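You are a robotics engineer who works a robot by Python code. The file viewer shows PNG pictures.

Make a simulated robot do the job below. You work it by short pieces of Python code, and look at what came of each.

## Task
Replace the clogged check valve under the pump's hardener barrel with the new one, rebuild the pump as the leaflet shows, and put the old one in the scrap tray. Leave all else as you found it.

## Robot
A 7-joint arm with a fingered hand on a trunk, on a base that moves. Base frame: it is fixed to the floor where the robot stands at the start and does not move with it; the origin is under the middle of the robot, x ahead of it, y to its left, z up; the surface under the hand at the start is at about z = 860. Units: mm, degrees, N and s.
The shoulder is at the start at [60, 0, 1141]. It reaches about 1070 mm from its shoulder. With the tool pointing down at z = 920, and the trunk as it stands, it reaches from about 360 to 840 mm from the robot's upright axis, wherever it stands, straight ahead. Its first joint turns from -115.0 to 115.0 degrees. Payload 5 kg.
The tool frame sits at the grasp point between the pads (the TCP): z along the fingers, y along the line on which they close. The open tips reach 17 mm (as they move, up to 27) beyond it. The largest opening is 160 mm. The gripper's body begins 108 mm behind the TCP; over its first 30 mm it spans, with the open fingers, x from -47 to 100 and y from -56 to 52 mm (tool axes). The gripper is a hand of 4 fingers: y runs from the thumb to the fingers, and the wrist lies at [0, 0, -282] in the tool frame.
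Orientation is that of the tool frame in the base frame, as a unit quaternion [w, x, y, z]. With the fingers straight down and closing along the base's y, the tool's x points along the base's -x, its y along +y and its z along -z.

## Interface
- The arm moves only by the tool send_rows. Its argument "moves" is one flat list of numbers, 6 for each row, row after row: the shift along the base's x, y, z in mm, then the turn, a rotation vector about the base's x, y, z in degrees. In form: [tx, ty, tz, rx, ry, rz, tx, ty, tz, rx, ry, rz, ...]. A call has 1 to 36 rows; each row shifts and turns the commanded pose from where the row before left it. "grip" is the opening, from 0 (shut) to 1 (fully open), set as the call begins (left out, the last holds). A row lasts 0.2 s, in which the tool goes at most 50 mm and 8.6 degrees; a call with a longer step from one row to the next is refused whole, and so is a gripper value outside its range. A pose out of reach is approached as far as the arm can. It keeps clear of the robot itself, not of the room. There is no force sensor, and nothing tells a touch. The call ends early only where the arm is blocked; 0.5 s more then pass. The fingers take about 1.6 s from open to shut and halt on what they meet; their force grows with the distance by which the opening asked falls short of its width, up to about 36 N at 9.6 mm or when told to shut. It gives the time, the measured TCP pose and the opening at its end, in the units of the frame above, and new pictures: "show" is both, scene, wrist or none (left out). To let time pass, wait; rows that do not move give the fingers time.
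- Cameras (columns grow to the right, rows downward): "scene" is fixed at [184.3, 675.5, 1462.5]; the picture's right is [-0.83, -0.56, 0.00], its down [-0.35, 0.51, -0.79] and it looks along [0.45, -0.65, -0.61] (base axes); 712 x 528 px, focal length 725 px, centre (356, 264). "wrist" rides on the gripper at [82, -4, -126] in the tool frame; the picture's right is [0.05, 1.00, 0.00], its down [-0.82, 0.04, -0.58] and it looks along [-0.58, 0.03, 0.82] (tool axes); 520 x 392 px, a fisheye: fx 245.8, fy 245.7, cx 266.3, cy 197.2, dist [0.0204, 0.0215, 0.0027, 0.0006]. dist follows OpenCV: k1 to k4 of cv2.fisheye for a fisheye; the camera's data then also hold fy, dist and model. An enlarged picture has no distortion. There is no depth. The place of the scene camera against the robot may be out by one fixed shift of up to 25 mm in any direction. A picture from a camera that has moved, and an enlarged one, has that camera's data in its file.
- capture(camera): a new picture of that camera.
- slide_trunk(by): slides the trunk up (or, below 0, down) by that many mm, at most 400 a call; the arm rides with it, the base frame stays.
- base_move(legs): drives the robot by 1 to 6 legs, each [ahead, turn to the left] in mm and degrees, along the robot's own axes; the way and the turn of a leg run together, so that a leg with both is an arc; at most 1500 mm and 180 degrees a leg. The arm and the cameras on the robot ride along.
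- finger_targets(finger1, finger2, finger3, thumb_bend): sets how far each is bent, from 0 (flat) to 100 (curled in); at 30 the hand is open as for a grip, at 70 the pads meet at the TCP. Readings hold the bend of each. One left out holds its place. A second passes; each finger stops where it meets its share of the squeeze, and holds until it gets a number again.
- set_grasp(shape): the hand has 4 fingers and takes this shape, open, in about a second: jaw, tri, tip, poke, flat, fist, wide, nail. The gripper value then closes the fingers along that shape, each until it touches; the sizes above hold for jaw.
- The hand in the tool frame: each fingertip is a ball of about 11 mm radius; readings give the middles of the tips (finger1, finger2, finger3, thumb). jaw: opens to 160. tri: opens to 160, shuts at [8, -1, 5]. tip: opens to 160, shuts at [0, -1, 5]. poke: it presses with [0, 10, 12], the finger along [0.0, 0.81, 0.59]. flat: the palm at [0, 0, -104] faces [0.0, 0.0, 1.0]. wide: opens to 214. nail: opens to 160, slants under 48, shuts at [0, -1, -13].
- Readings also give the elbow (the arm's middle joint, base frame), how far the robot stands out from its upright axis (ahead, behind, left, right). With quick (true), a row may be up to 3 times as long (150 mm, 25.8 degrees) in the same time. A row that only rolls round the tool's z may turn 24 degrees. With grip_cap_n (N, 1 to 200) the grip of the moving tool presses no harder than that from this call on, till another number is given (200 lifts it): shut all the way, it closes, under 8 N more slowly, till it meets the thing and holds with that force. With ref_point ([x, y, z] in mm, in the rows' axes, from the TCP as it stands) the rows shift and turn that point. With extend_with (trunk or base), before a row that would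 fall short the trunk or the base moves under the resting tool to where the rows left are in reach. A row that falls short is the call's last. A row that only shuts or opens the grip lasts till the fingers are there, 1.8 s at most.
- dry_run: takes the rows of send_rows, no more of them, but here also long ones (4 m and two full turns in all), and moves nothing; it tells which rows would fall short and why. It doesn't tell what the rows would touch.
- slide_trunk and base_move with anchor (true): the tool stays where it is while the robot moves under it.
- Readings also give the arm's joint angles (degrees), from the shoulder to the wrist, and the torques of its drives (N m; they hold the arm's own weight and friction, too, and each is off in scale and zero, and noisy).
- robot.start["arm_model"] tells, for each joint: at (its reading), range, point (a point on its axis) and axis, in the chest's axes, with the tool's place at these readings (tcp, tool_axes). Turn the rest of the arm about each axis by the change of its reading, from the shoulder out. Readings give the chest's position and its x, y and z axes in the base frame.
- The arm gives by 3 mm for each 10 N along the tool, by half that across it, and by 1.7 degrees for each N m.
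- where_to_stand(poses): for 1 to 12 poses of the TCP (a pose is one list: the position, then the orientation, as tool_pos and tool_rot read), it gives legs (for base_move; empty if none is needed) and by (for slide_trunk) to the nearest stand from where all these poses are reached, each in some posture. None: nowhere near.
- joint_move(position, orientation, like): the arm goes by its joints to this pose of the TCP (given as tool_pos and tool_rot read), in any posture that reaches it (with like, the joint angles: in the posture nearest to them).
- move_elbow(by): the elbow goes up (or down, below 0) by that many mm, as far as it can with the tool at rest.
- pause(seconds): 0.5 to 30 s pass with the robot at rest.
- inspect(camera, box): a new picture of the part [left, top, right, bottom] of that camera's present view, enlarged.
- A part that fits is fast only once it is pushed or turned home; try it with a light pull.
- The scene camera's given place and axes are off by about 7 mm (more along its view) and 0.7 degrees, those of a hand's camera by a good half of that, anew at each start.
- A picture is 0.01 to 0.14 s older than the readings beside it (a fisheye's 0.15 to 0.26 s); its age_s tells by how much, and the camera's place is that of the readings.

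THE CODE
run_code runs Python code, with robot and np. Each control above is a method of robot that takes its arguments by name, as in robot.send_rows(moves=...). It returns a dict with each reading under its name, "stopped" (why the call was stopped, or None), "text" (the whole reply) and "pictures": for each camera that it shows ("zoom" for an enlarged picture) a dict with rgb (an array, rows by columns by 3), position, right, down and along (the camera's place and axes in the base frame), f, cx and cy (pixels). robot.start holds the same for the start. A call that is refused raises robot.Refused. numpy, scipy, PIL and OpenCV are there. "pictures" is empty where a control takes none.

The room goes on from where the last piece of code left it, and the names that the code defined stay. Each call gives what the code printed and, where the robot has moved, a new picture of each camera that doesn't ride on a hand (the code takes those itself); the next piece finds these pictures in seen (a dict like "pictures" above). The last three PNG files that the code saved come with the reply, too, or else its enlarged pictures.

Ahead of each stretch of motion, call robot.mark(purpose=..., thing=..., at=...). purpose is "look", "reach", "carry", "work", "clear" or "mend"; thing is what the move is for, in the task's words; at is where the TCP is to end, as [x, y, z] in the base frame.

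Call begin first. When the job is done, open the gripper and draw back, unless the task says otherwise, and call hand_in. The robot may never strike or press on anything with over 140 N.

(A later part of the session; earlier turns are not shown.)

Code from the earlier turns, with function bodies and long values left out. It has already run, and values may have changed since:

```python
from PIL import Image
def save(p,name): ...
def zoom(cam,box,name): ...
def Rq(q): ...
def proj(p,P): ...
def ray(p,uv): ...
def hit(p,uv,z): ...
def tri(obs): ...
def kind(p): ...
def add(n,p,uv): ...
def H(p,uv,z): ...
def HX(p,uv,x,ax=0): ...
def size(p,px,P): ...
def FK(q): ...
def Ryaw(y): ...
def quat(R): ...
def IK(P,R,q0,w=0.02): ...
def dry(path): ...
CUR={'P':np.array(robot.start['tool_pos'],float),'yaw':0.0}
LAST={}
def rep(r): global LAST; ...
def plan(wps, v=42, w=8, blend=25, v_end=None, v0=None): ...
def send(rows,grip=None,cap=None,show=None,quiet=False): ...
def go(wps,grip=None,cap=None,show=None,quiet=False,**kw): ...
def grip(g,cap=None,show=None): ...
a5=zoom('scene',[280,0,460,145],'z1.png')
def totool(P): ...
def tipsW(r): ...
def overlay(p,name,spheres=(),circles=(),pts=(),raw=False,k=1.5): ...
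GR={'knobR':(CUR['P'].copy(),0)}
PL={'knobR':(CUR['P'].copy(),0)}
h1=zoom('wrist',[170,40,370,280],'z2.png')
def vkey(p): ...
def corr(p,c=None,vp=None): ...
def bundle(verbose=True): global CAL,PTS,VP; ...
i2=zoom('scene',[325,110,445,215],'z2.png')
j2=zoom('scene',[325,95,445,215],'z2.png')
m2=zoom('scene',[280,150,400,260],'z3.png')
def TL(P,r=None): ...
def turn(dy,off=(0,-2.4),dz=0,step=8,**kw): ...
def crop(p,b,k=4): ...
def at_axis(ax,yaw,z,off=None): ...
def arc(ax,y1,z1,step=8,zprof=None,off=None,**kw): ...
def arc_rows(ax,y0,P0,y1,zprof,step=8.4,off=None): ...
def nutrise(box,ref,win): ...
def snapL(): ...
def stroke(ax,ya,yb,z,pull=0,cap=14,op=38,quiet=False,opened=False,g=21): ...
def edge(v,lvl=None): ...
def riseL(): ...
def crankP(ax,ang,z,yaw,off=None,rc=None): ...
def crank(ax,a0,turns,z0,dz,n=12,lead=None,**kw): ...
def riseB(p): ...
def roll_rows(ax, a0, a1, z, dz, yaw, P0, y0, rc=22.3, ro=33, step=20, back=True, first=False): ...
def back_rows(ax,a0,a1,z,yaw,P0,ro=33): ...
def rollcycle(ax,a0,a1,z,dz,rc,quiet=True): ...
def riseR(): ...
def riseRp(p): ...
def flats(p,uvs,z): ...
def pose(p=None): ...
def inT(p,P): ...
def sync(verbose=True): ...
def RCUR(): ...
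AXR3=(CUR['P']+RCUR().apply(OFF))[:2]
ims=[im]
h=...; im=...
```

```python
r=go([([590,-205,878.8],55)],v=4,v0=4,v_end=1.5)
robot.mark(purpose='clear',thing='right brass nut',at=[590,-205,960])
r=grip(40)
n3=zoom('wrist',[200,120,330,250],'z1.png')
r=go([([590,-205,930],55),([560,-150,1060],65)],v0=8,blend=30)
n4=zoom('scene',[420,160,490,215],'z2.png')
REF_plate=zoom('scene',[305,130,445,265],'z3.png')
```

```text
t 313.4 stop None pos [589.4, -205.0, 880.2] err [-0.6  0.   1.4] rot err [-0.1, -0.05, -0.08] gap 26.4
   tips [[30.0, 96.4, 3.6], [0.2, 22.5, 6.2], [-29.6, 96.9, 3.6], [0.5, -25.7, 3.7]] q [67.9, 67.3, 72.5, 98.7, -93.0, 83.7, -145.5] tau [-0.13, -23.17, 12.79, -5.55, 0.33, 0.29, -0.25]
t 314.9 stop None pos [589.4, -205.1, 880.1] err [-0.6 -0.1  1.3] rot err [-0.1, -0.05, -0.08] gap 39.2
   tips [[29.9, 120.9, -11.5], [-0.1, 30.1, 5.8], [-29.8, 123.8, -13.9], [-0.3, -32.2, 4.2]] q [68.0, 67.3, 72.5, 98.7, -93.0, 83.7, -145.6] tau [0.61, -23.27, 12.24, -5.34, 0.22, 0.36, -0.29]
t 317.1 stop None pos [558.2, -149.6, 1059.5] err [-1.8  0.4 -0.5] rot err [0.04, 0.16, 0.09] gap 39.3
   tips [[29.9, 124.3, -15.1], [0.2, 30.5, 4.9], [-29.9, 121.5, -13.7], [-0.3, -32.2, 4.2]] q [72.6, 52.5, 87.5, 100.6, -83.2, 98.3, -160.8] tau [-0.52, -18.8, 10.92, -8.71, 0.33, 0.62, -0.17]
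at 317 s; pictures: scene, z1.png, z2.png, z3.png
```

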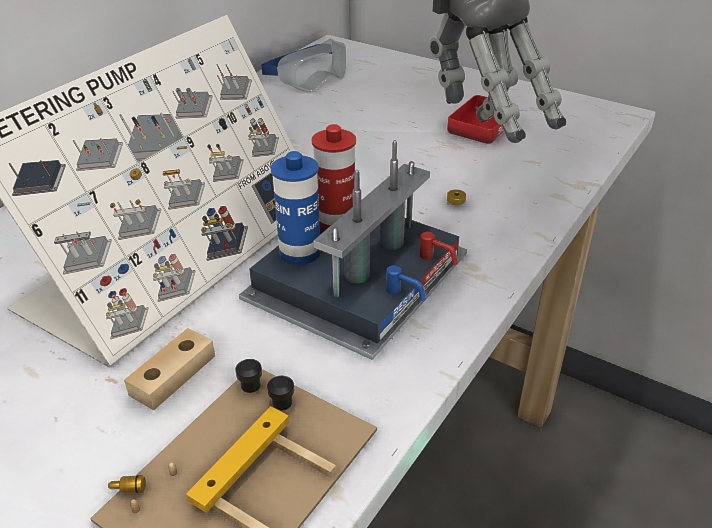

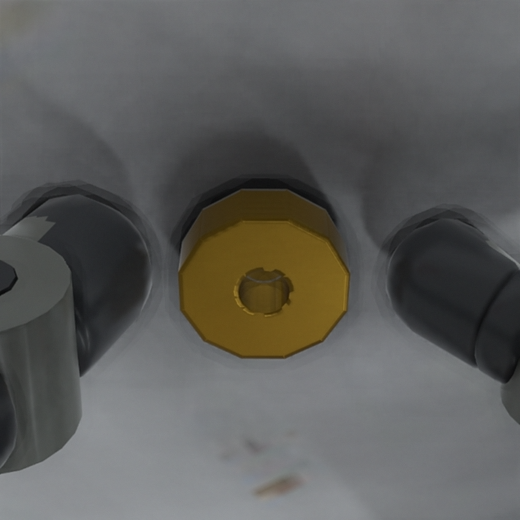

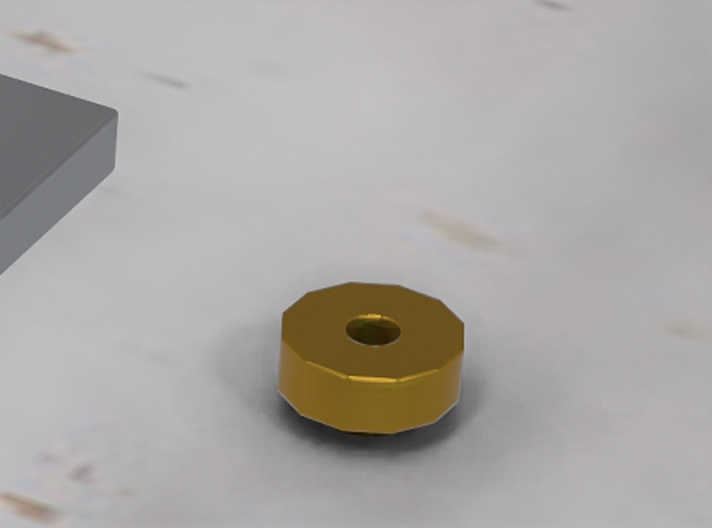

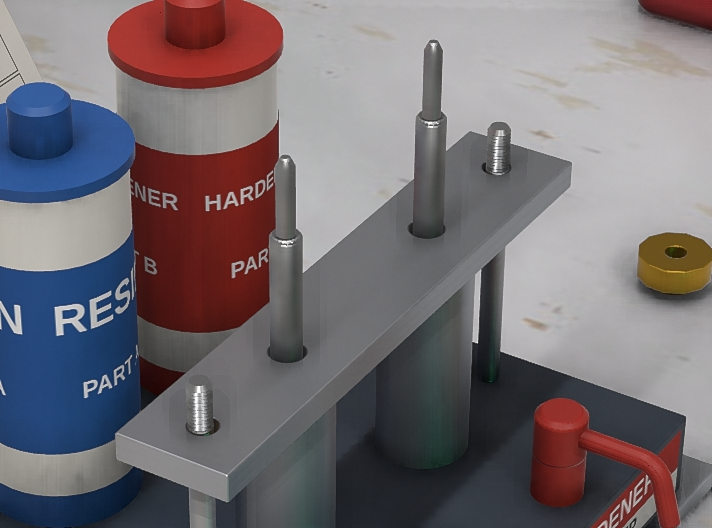

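```python
def onplane(p,uv,T,yaw,x):
    Rr=Ryaw(yaw);q=corr(p);d=ray(q,uv);n=Rr.apply([1,0,0]);T=np.array(T);t=(x-(q['position']-T)@n)/(d@n)
    return Rr.inv().apply(q['position']+t*d-T)
for x in (-14,-16):
    print('gap22',[onplane(i2,uv,[588.2,32.7,1039.2],91.3,x) for uv in [(62,39),(153,198)]])
    print('gap21',[onplane(j2,uv,[585.2,32.6,1078.2],91.3,x) for uv in [(185,108)]])
    print('gap45',[onplane(m2,uv,[584.8,122.2,1026],78,x) for uv in [(90,0),(160,166)]])
    print('gap26',[onplane(n4x,uv,T,80,x) for n4x,T,uv in []])
    print('gap55',[onplane(a5,uv,[592.3,-13.8,1116.5],0,-x) for uv in [(608,99),(567,230)]])
print('J2 dia',size(i2,100,[640,50,1095]),'J3 dia',size(i2,95,[630,50,1060]))
# reservoir lids from the wrist view over the yoke
print(PTS['nubR'])
lb=zoom('scene',[262,120,372,200],'t.png')
overlay(lb,'z1.png',circles=[([678.3,-7.3,1032.5],28.8),([676,78,1032.5],28.8)],pts=[[678.3,-7.3,1047.5],[676,78,1047.5]],k=1)
overlay(h1,'z2.png',circles=[([678.3,-7.3,1032.5],28.8),([676,78,1032.5],28.8)],pts=[[678.3,-7.3,1047.5],[676,78,1047.5]],k=1.5)
for uv in [(115,433),(229,474),(571,162),(471,131)]: print(H(REF_plate,uv,985.6))
print(HX(REF_plate,(229,501),H(REF_plate,(229,474),985.6)[0]))
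```

```text
gap22 [array([-14. , -59.8, -52.1]), array([-14. , -35.1, -18. ])]
gap21 [array([-14. , -35.3, -18.1])]
gap45 [array([-14. , -64.6, -55.9]), array([-14. , -42.4, -21.1])]
gap26 []
gap55 [array([ 14. , -70.5, -55.4]), array([ 14. , -48.2, -19.1])]
gap22 [array([-16. , -58.3, -53.3]), array([-16. , -33.7, -19.3])]
gap21 [array([-16. , -34. , -19.3])]
gap45 [array([-16. , -61.9, -57.7]), array([-16. , -39.9, -23.1])]
gap26 []
gap55 [array([ 16. , -66.7, -56.9]), array([ 16. , -44.5, -20.8])]
J2 dia 22.919471090394758 J3 dia 22.213118457485105
[ 678.3   -7.  1047.4]
[605.  137.  985.6]
[565.7 134.8 985.6]
[571.9 -72.6 985.6]
[610.5 -71.7 985.6]
[565.7 135.1 976. ]
at 317 s; pictures: t.png, z1.png, z2.png
```

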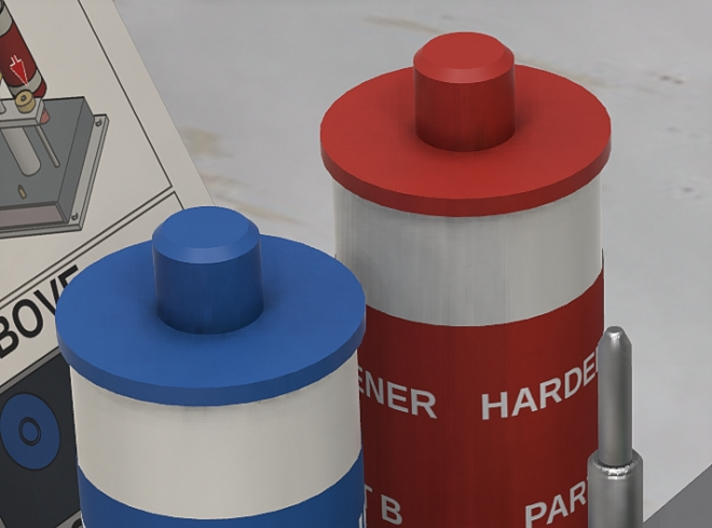

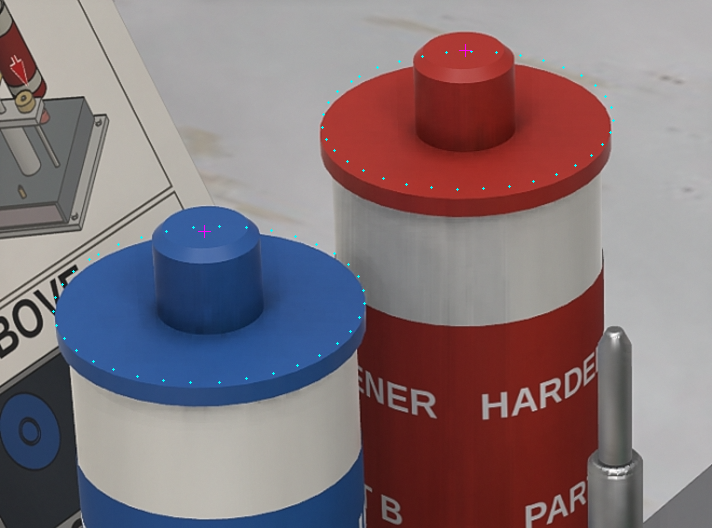

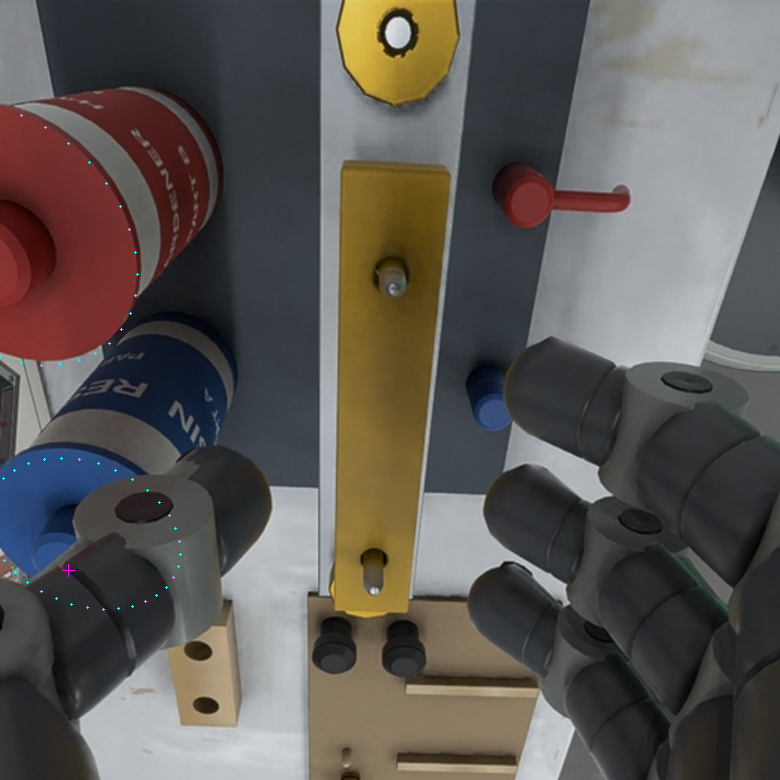

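```python
robot.mark(purpose='reach',thing='top plate',at=[585.8,34.5,986])
r=rep(robot.set_grasp(shape='jaw'))
sync()
r=go([([560,-80,1098],72),([578,34.5,1098],88),([585.8,34.5,1070],91.3),([585.8,34.5,1022],91.3)],grip=52,blend=20,v=30)
p1=zoom('wrist',[120,20,400,300],'z1.png')
p2=zoom('scene',[270,100,450,260],'z2.png')
```

```text
t 318.0 stop None pos [558.4, -149.9, 1059.1] err [-1.6  0.1 -0.9] rot err [-0.03, 0.25, 0.09] gap 160.1
   tips [[29.7, 90.9, 6.0], [0.2, 88.2, 8.2], [-30.4, 88.1, 10.1], [0.9, -88.2, 6.1]] q [72.5, 52.5, 87.5, 100.6, -83.2, 98.3, -160.8] tau [-0.37, -18.57, 11.17, -8.91, 0.13, 0.44, -0.26]
sync [-0.7 -0.1  0.1]
t 320.9 stop None pos [584.7, 34.9, 1022.9] err [-1.1  0.4  0.9] rot err [-0.0, -0.0, 0.16] gap 52.2
   tips [[30.1, 36.2, 5.8], [-0.7, 35.7, 6.0], [-30.2, 35.9, 6.0], [0.4, -37.6, 3.6]] q [51.1, 55.4, 85.2, 102.3, -85.2, 94.8, -163.5] tau [-0.13, -19.64, 12.37, -7.9, 0.21, 0.26, -0.21]
at 321 s; pictures: scene, z1.png, z2.png
```

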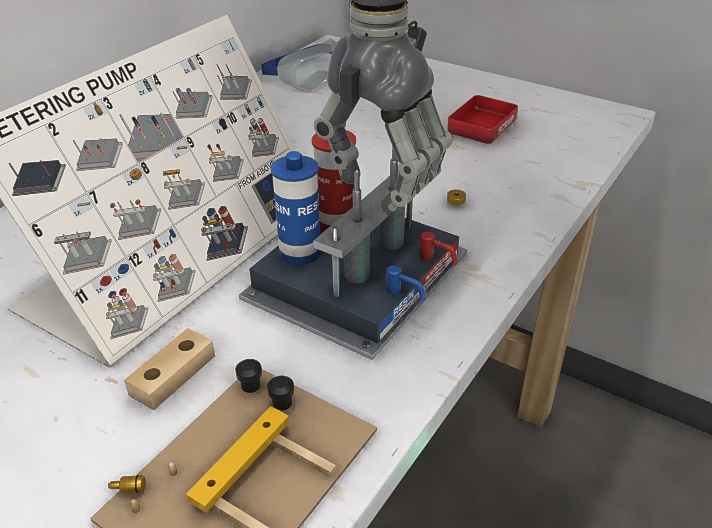

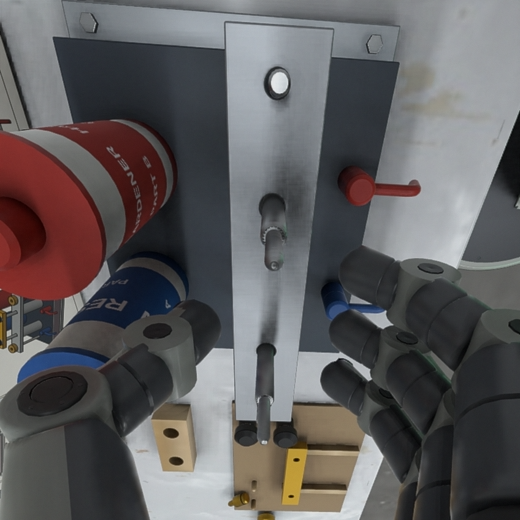

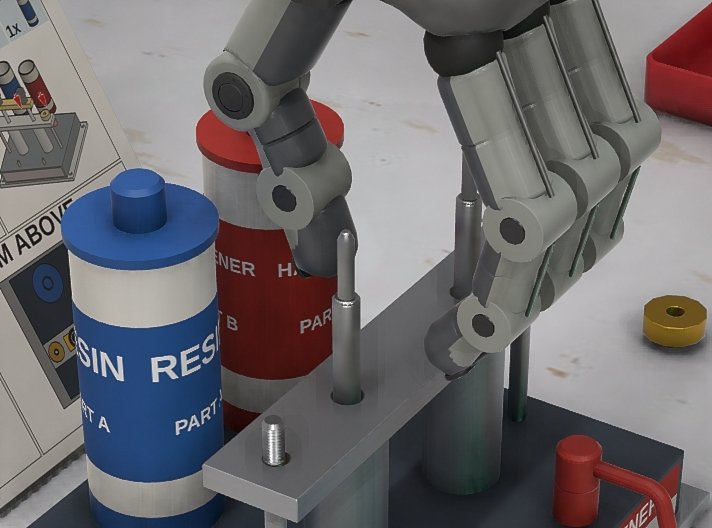

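```python
C=[inT(p1,H(p1,uv,985.6)) for uv in [(225,22),(333,29),(291,421),(239,420)]];print(np.array(C),np.mean(C,0),pose(p1)[0])
print(inT(p1,H(p1,(280,80),1001.8)),inT(p1,H(p1,(274,266),1053.2)),inT(p1,H(p1,(264,442),1053.2)))
```

```text
[[109.  -23.   37.7]
 [109.3  15.7  37.9]
 [-99.3  17.7  37.3]
 [-99.9 -19.5  37.1]] [ 4.8 -2.3 37.5] [ 584.6   35.  1023.1]
[93.1 -2.7 21.5] [ 46.7  -2.4 -30. ] [-36.6  -2.5 -30.2]
at 321 s; pictures: none, as the robot has not moved
```

```python
r=go([([585.9,33.3,985.6],91.3)],v=12,v0=7,v_end=2)
r=grip(25,cap=30)
GR['plate']=(CUR['P'].copy(),91.3)
p3=zoom('wrist',[120,20,400,300],'z1.png')
robot.mark(purpose='carry',thing='top plate',at=[466,359,887])
r=go([([585.9,33.3,1010],91.3)],v=6,v0=2,v_end=5)
p4=zoom('wrist',[120,20,400,300],'z2.png')
p2=zoom('scene',[270,100,450,260],'z3.png')
```

```text
t 322.4 stop None pos [585.3, 32.9, 985.9] err [-0.6 -0.4  0.3] rot err [-0.0, -0.0, 0.16] gap 52.1
   tips [[30.1, 36.2, 5.8], [-0.7, 35.7, 6.0], [-30.2, 35.9, 6.0], [0.4, -37.6, 3.6]] q [50.5, 57.7, 82.4, 104.3, -86.6, 90.8, -160.4] tau [-0.71, -19.41, 11.65, -8.21, 0.12, 0.31, -0.19]
t 323.5 stop None pos [587.1, 33.9, 984.9] err [ 1.2  0.6 -0.7] rot err [-0.08, -0.08, 0.16] gap 40.3
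   tips [[30.2, 27.8, 5.3], [0.7, 27.7, 4.7], [-29.8, 26.6, 4.4], [0.4, -29.9, 3.0]] q [50.3, 57.8, 82.2, 104.1, -86.7, 90.7, -160.5] tau [0.91, -20.04, 11.45, -5.72, 1.23, 1.75, -0.26]
t 325.0 stop None pos [587.1, 33.6, 1008.3] err [ 1.2  0.3 -1.7] rot err [0.08, -0.08, 0.16] gap 38.5
   tips [[29.7, 27.8, 6.2], [0.1, 26.9, 5.8], [-29.8, 26.6, 4.4], [0.4, -29.9, 3.0]] q [50.8, 56.3, 84.0, 102.8, -85.7, 93.2, -162.5] tau [-0.45, -19.91, 12.95, -7.77, 0.82, 1.21, -0.35]
at 325 s; pictures: scene, z1.png, z2.png, z3.png
```

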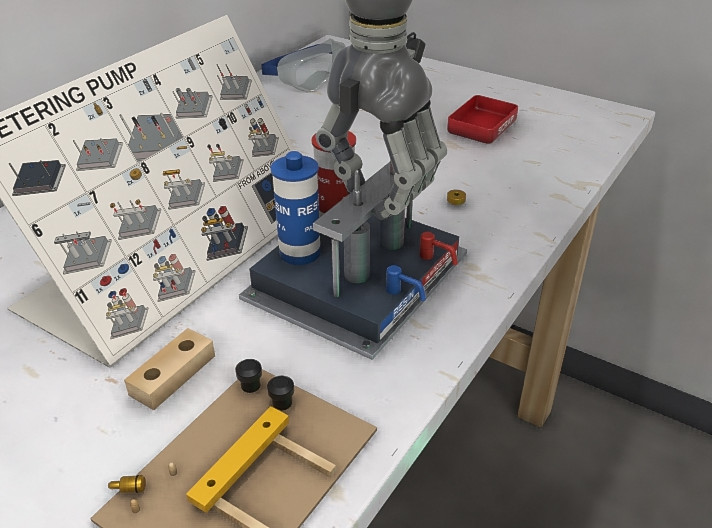

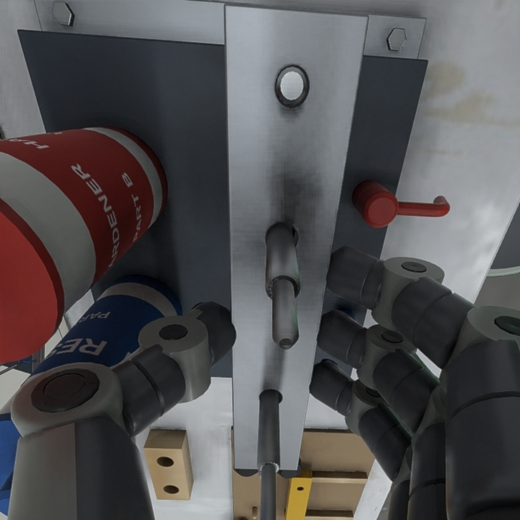

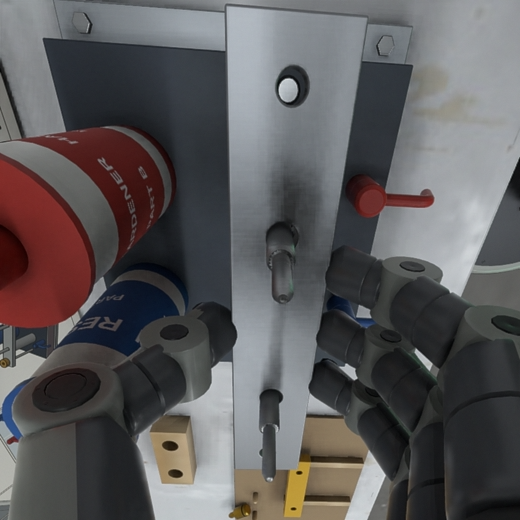

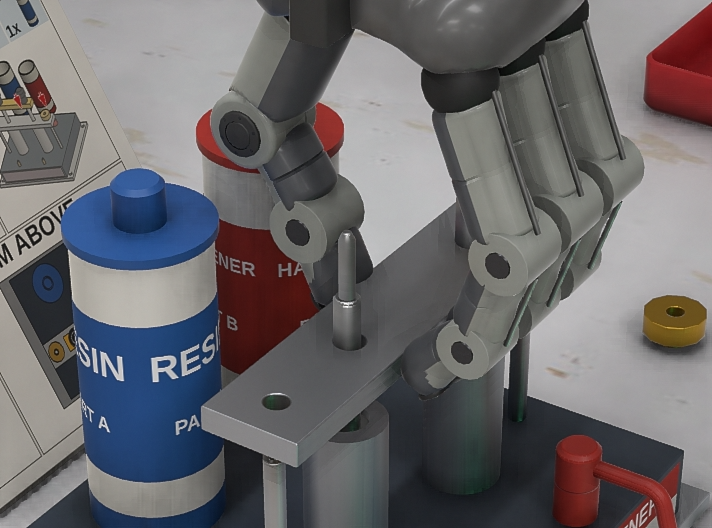

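```python
r=go([([587.5,33.3,1014],91.3),([587.5,33.3,1083],91.3)],v=11,v0=3,v_end=9,blend=2)
p5=zoom('wrist',[120,20,400,300],'z1.png')
p2=zoom('scene',[270,80,450,260],'z2.png')
```

```text
t 327.3 stop None pos [587.0, 33.7, 1083.1] err [-0.5  0.4  0.1] rot err [0.08, 0.08, 0.16] gap 37.8
   tips [[29.7, 27.8, 6.2], [0.3, 27.4, 5.7], [-30.3, 28.4, 5.1], [0.4, -29.9, 3.0]] q [51.7, 50.7, 87.7, 97.7, -82.1, 100.3, -169.5] tau [-0.01, -19.52, 11.89, -9.39, 0.15, 0.47, -0.34]
at 327 s; pictures: scene, z1.png, z2.png
```

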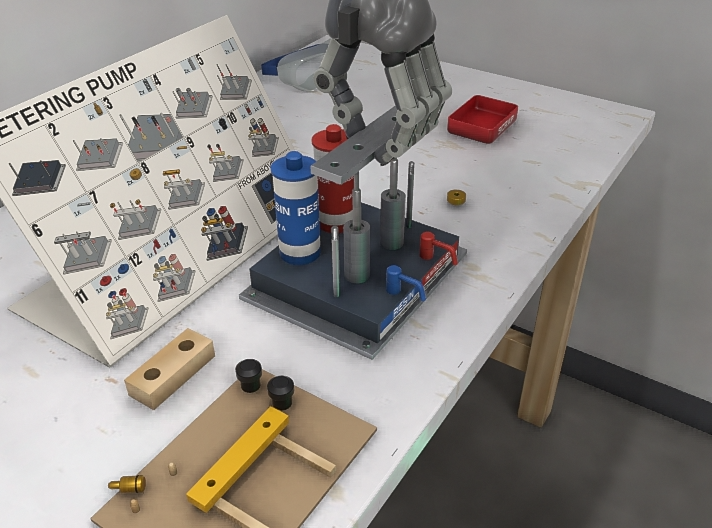

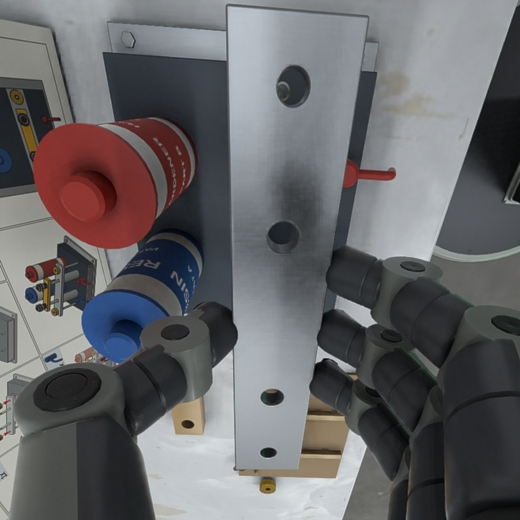

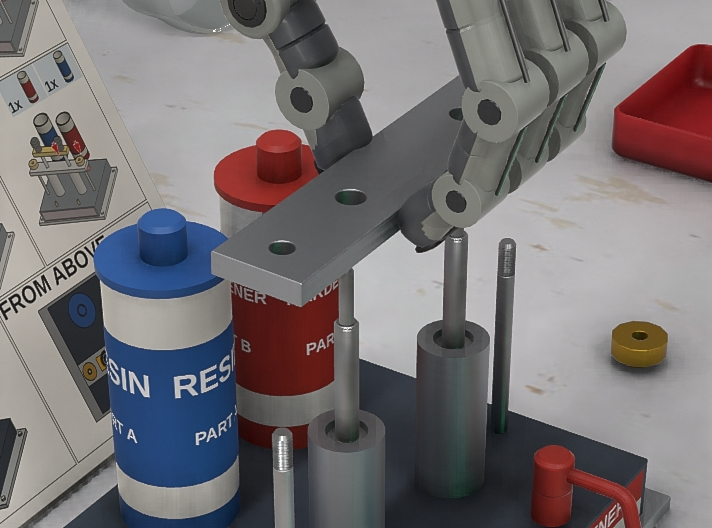

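```python
REFp={'wrist':p5,'T':CUR['P'].copy()}
r=go([([560,170,1085],91.3),([467,359,1030],91.3),([467,359,900],91.3)],blend=60,v=36,v0=8,v_end=5)
p6=zoom('wrist',[120,20,400,300],'z1.png')
p2=zoom('scene',[170,370,400,528],'z2.png')
```

```text
t 331.3 stop None pos [465.2, 360.2, 899.7] err [-1.8  1.2 -0.3] rot err [-0.0, -0.0, 0.16] gap 38.5
   tips [[29.2, 28.0, 5.1], [-0.6, 27.5, 5.2], [-30.3, 28.4, 5.1], [0.4, -29.9, 3.0]] q [8.4, 64.3, 74.6, 103.8, -91.3, 83.6, -117.6] tau [-0.56, -22.06, 13.25, -7.25, 0.22, 0.39, -0.31]
at 331 s; pictures: scene, z1.png, z2.png
```

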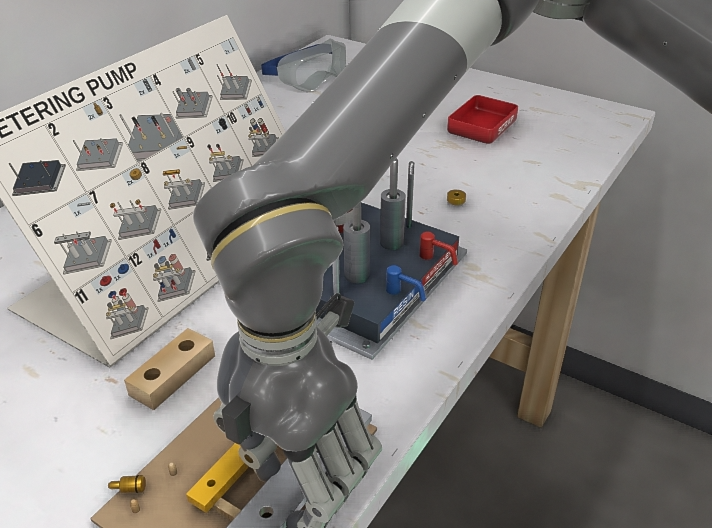

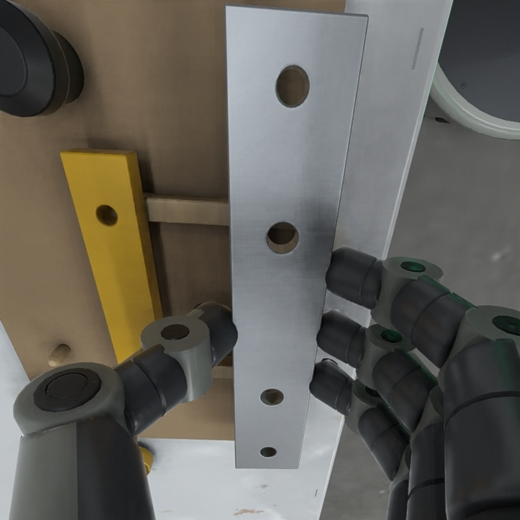

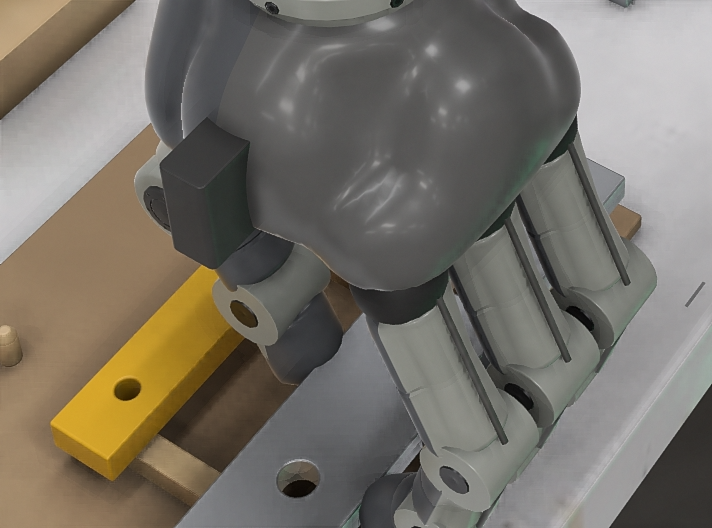

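```python
r=go([([468,358.5,885.8],91.3)],v=5,v0=5,v_end=1.5)
PL['plate']=(CUR['P'].copy(),91.3)
robot.mark(purpose='clear',thing='top plate',at=[480,300,1000])
r=grip(51)
p7=zoom('wrist',[120,20,400,300],'z1.png')
r=go([([468,358.5,935],91.3),([490,200,1090],70)],v0=6,blend=25)
REF_open=zoom('scene',[320,130,450,300],'z2.png')
REF_pl=zoom('scene',[170,370,400,528],'z3.png')
```

```text
t 332.5 stop None pos [467.2, 357.6, 886.4] err [-0.8 -0.9  0.6] rot err [-0.0, -0.0, 0.16] gap 38.0
   tips [[29.9, 27.4, 4.4], [-0.3, 26.9, 4.9], [-30.1, 26.7, 4.8], [0.4, -29.9, 3.0]] q [8.4, 66.1, 74.1, 103.8, -93.2, 83.2, -117.0] tau [-1.28, -21.5, 12.88, -6.55, 0.26, 0.2, -0.13]
t 333.7 stop None pos [467.8, 358.5, 885.3] err [-0.2  0.  -0.5] rot err [-0.0, -0.0, 0.16] gap 51.7
   tips [[29.2, 35.1, 5.6], [-0.2, 35.1, 6.9], [-29.9, 36.5, 6.9], [0.1, -38.0, 3.6]] q [8.3, 66.1, 74.0, 103.8, -93.2, 83.1, -116.9] tau [-0.1, -22.8, 12.12, -5.85, 0.18, 0.41, -0.25]
t 336.4 stop None pos [490.1, 199.7, 1088.9] err [ 0.1 -0.3 -1.1] rot err [0.12, 0.23, 0.05] gap 50.5
   tips [[30.8, 35.8, 7.9], [-0.3, 35.5, 7.3], [-30.0, 35.9, 6.9], [0.1, -38.0, 3.6]] q [38.9, 48.5, 94.4, 107.0, -78.8, 98.5, -123.5] tau [-0.68, -16.04, 11.18, -10.03, 0.16, 0.47, -0.35]
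at 336 s; pictures: scene, z1.png, z2.png, z3.png
```

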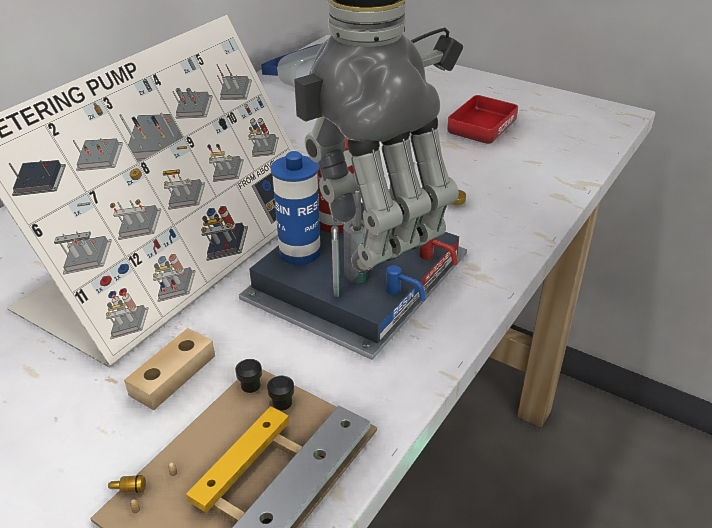

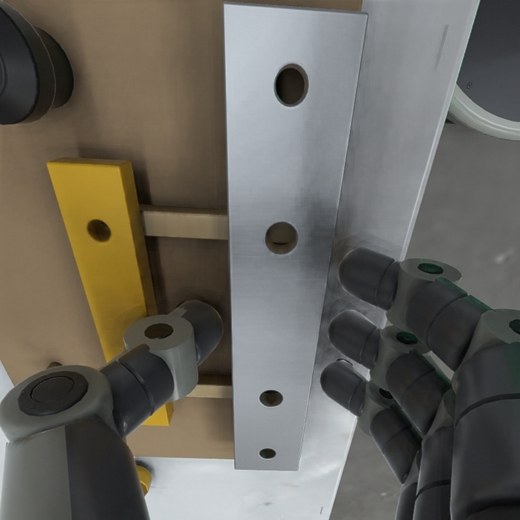

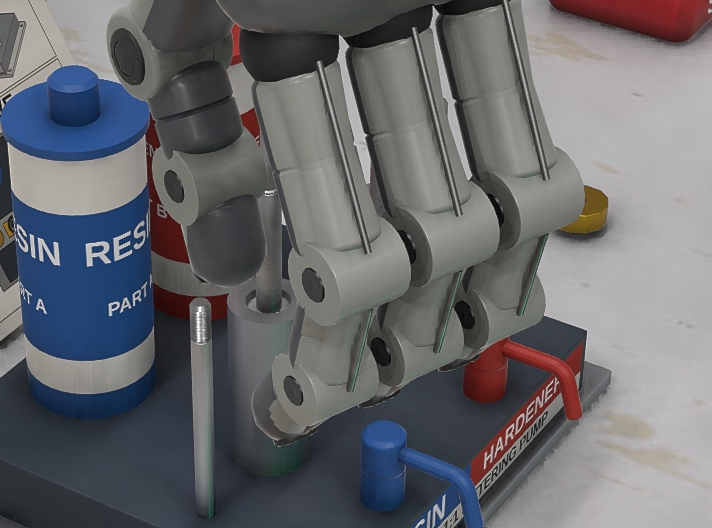

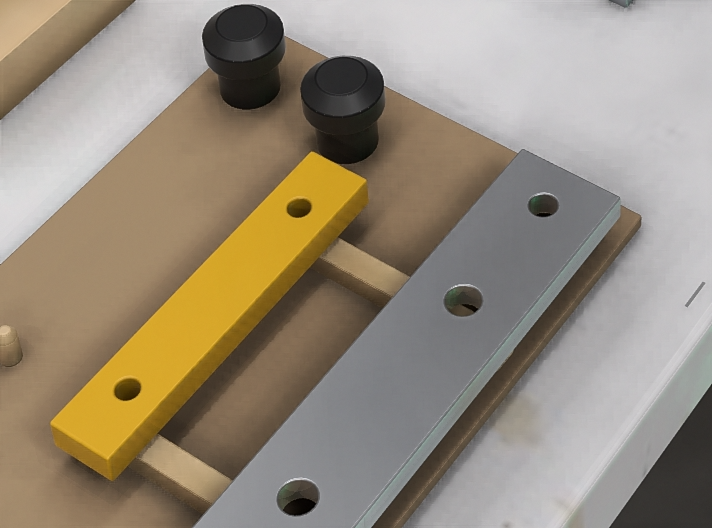

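```python
robot.mark(purpose='reach',thing='hardener piston',at=[588,-9.5,1022])
r=rep(robot.set_grasp(shape='tip'))
sync()
p=at_axis([589,-10.2],55,1050)
r=go([([500,70,1100],62),(p+[0,0,45],55),(p,55)],grip=30,blend=25,v=28,v_end=4)
s1=zoom('wrist',[190,90,340,290],'z1.png')
s2=zoom('scene',[320,70,460,270],'z2.png')
```

```text
t 337.3 stop None pos [490.0, 199.8, 1088.9] err [ 0.  -0.2 -1.1] rot err [0.22, 0.29, 0.21] gap 158.9
   tips [[29.9, 115.3, -6.7], [-0.9, 89.5, 5.8], [-30.1, 121.1, -11.4], [0.2, -89.8, 5.0]] q [38.8, 48.5, 94.4, 107.0, -78.8, 98.6, -123.5] tau [-0.18, -15.46, 10.38, -8.99, 0.29, 0.37, -0.19]
sync [-0.6 -0.1  0.2]
t 340.6 stop None pos [587.1, -8.6, 1049.4] err [-0.9  0.9 -0.6] rot err [-0.26, -0.0, 0.28] gap 28.6
   tips [[29.8, 124.2, -14.9], [0.2, 25.4, 6.8], [-29.7, 124.1, -14.7], [-0.4, -28.5, 3.7]] q [56.0, 53.5, 86.6, 100.3, -84.3, 97.7, -134.7] tau [-0.05, -18.94, 11.75, -8.67, 0.22, 0.36, -0.25]
at 341 s; pictures: scene, z1.png, z2.png
```

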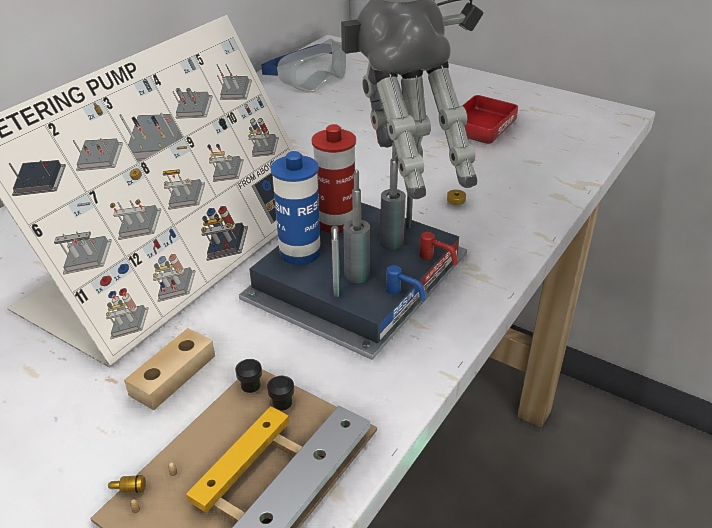

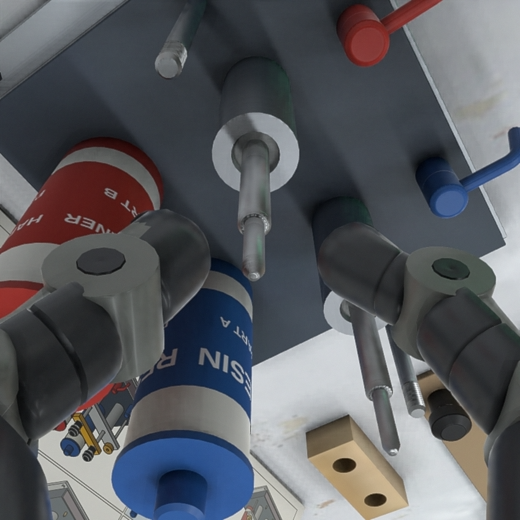

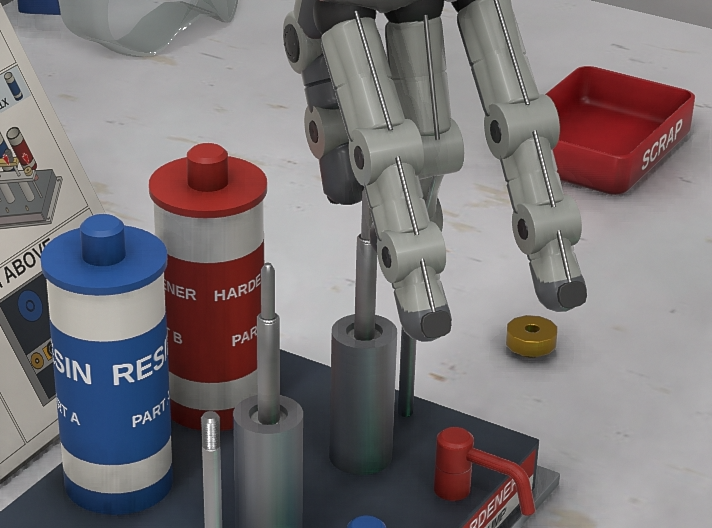

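```python
s3=zoom('wrist',[225,125,305,215],'z1.png')
s4=zoom('scene',[368,175,418,255],'z2.png')
print(pose(s1)[0],CUR['P'])
for n,uv,z in [('pin',(253,275),1053.2),('sh',(255,222),1028),('barrel',(256,150),976),('stud',(168,64),1001.8),('redspout',(367,44),933.5),('bluespout',(449,199),933.5),('pinL',(392,451),1053.2)]:
    P=H(s1,uv,z);print(n,P,inT(s1,P))
```

```text
[ 587.4   -8.4 1050.4] [ 588.    -9.5 1050. ]
pin [ 589.   -10.3 1053.2] [ 0.7 -2.4 -2.8]
sh [ 588.   -11.3 1028. ] [ 1.9 -2.1 22.4]
barrel [587.8 -11.7 976. ] [ 1.9 -2.2 74.4]
stud [ 589.7  -56.7 1001.8] [ 38.1 -29.4  48.9]
redspout [536.4 -11.4 933.5] [ 30.7  40.3 117. ]
bluespout [533.9  70.9 933.5] [-35.6  89.2 116.5]
pinL [ 587.6   73.2 1053.2] [-67.2  46.2  -3.3]
at 341 s; pictures: z1.png, z2.png
```

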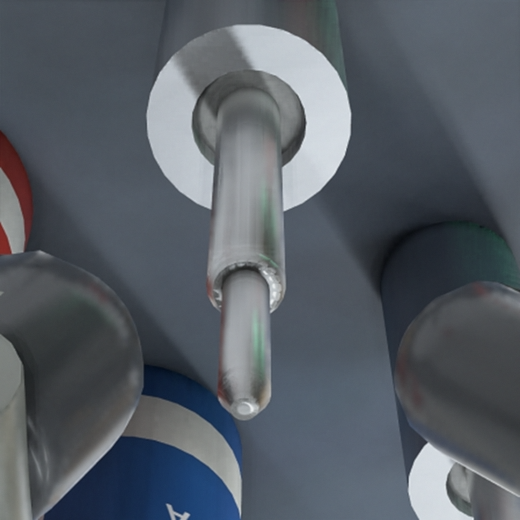

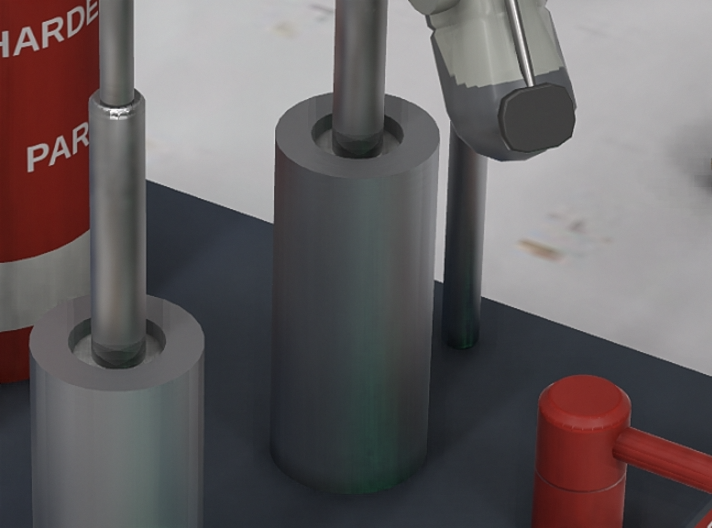

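```python
s5=zoom('wrist',[190,135,350,245],'t.png')
T,R=pose(s5);tw=T+R.apply(LAST['fingertips'])
overlay(s5,'z1.png',[(tw[1],10.6),(tw[3],11.7)],pts=[tw[1],tw[3]],k=2)
def HT(p,uv,z):
    T,R=pose(p);q=corr(p);o=R.inv().apply(q['position']-T);d=R.inv().apply(ray(q,uv));return o+d*(z-o[2])/d[2]
print(HT(s3,(143,365),3.7),HT(s3,(395,367),6.8))
print(HT(s3,(245,408),-2.8),HT(s3,(246,283),22.4),HT(s3,(249,120),74.4))
```

```text
[  1.2 -13.9   3.7] [ 0.4 15.2  6.8]
[ 0.4 -2.2 -2.8] [ 1.7 -2.4 22.4] [ 0.8 -2.3 74.4]
at 341 s; pictures: t.png, z1.png
```

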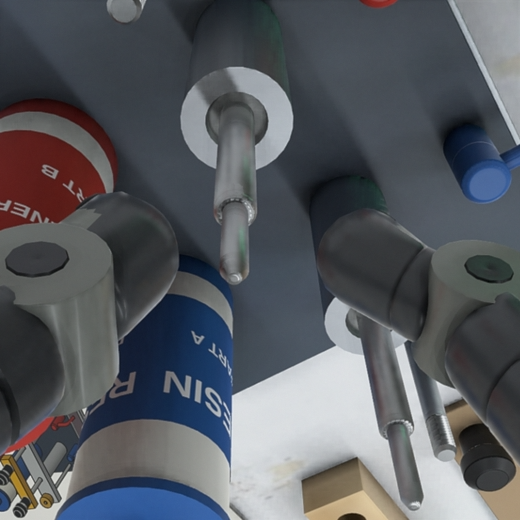

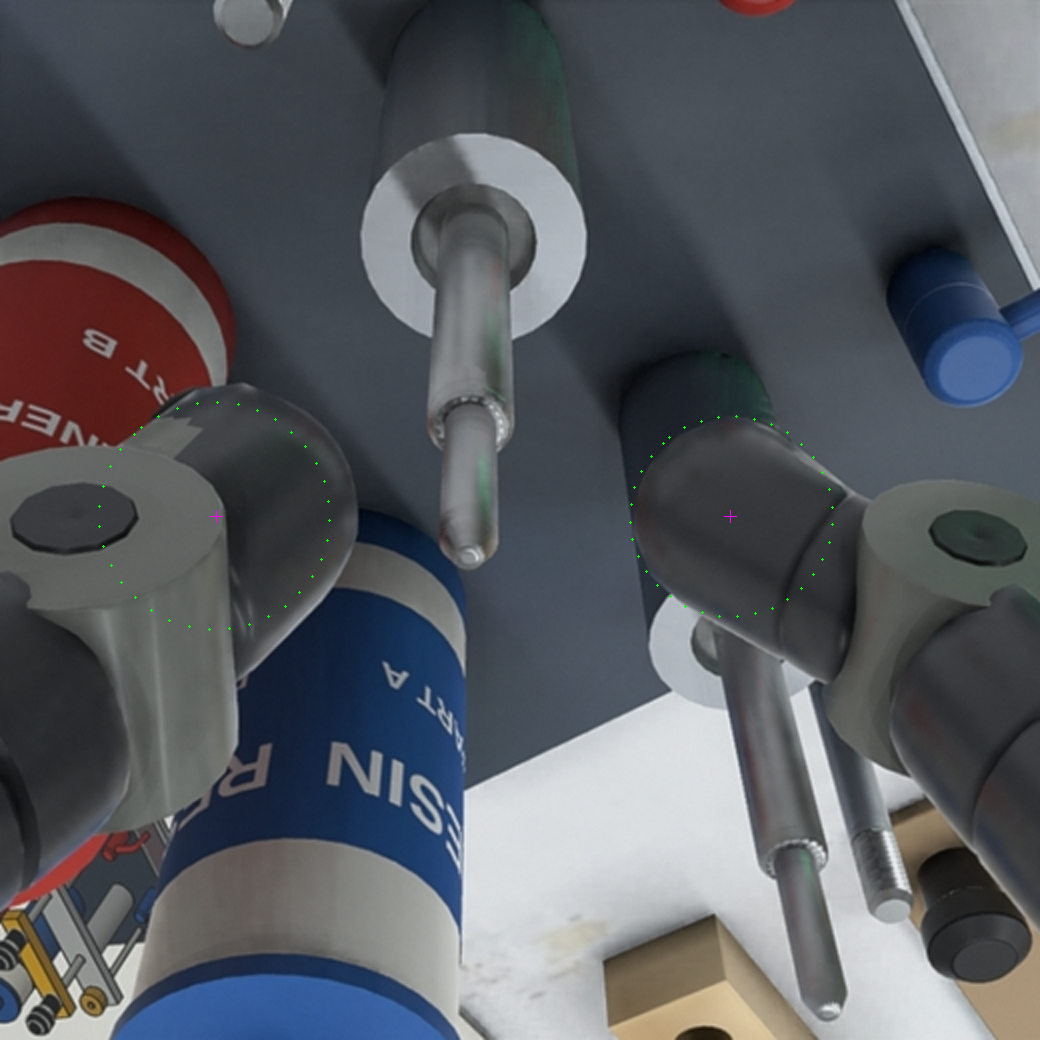

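```python
r=go([([589.0,-10.3,1022],55)],v=10,v0=6,v_end=2,grip=22)
r=grip(0,cap=12)
GR['piston']=(CUR['P'].copy(),55)
s6=zoom('wrist',[215,115,315,235],'z1.png')
robot.mark(purpose='carry',thing='hardener piston',at=[687,278,945])
r=go([([589.0,-10.3,1082],55)],v=10,v0=3,v_end=6)
s7=zoom('wrist',[215,115,315,235],'z2.png')
s8=zoom('scene',[335,60,455,240],'z3.png')
```

```text
t 342.1 stop None pos [588.2, -9.7, 1021.9] err [-0.8  0.6 -0.1] rot err [-0.26, -0.0, 0.28] gap 22.0
   tips [[29.8, 124.2, -14.9], [-0.6, 21.0, 6.1], [-29.7, 122.2, -12.3], [-0.4, -23.8, 4.1]] q [55.7, 56.2, 85.4, 102.0, -86.4, 95.5, -132.2] tau [-0.62, -19.41, 12.02, -7.93, 0.32, 0.44, -0.04]
t 343.6 stop None pos [588.1, -9.2, 1022.1] err [-0.9  1.1  0.1] rot err [-0.26, -0.0, 0.28] gap 6.6
   tips [[30.5, 112.4, -3.2], [-0.5, 13.9, 6.9], [-29.5, 112.1, -3.6], [0.1, -13.8, 4.8]] q [55.6, 56.2, 85.4, 102.1, -86.4, 95.5, -132.2] tau [-0.47, -19.68, 13.11, -8.3, 0.29, 0.32, -0.19]
t 345.7 stop None pos [589.6, -10.4, 1082.7] err [ 0.6 -0.1  0.7] rot err [-0.26, -0.0, 0.28] gap 5.9
   tips [[30.2, 95.0, 3.9], [-0.5, 13.9, 6.9], [-29.6, 102.6, 1.9], [0.1, -13.8, 4.8]] q [56.0, 50.9, 87.5, 97.4, -82.5, 100.6, -138.2] tau [-1.08, -19.04, 11.88, -9.64, 0.33, 0.49, -0.23]
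at 346 s; pictures: scene, z1.png, z2.png, z3.png
```

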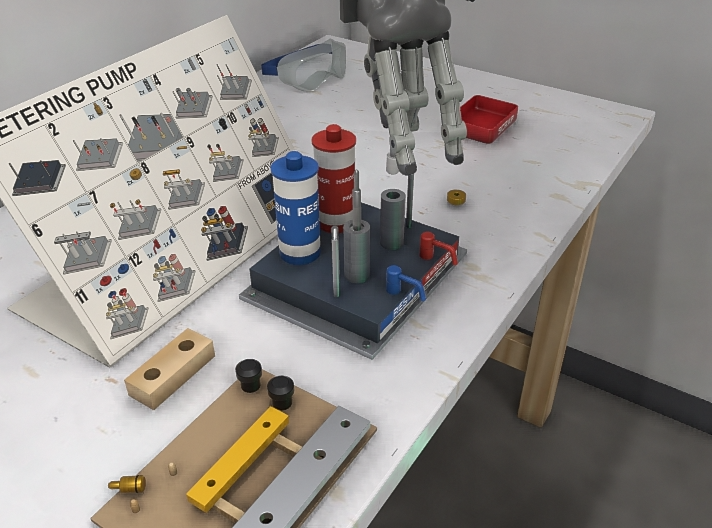

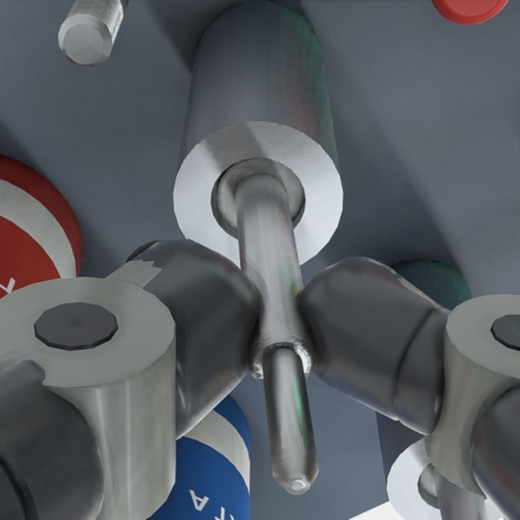

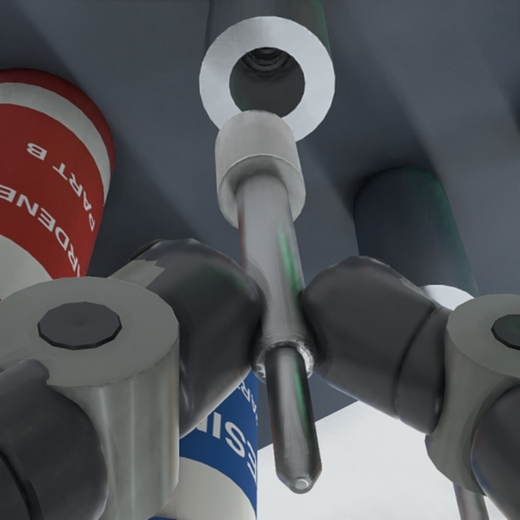

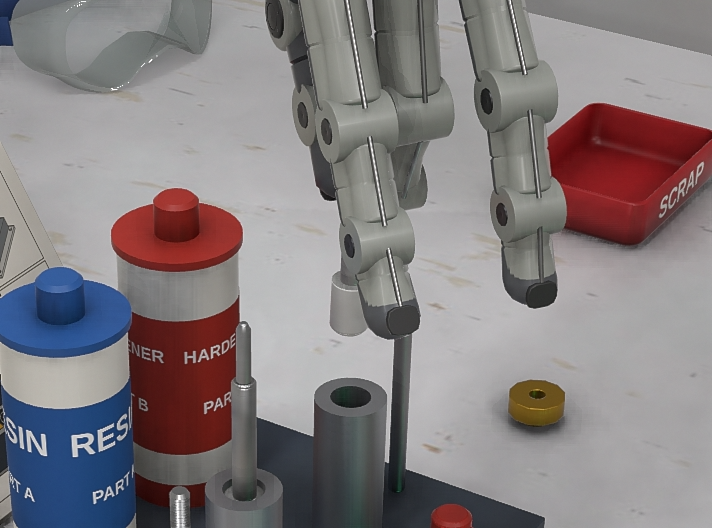

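```python
s9=zoom('wrist',[240,120,290,175],'z1.png')
s10=zoom('scene',[375,135,425,185],'z2.png')
print(HX(s8,(349,326),590.5),HX(s8,(350,283),590.5),size(s8,38,[590,-10,1020]))
print(HT(s7,(302,484),-31.2),HT(s7,(284,360),-6),HT(s7,(261,186),50.5))
```

```text
[ 590.5   -9.  1010.9] [ 590.5   -8.8 1031.7] 16.044604759481953
[  0.3   4.8 -31.2] [ 1.3  2.9 -6. ] [ 1.2 -0.4 50.5]
at 346 s; pictures: z1.png, z2.png
```

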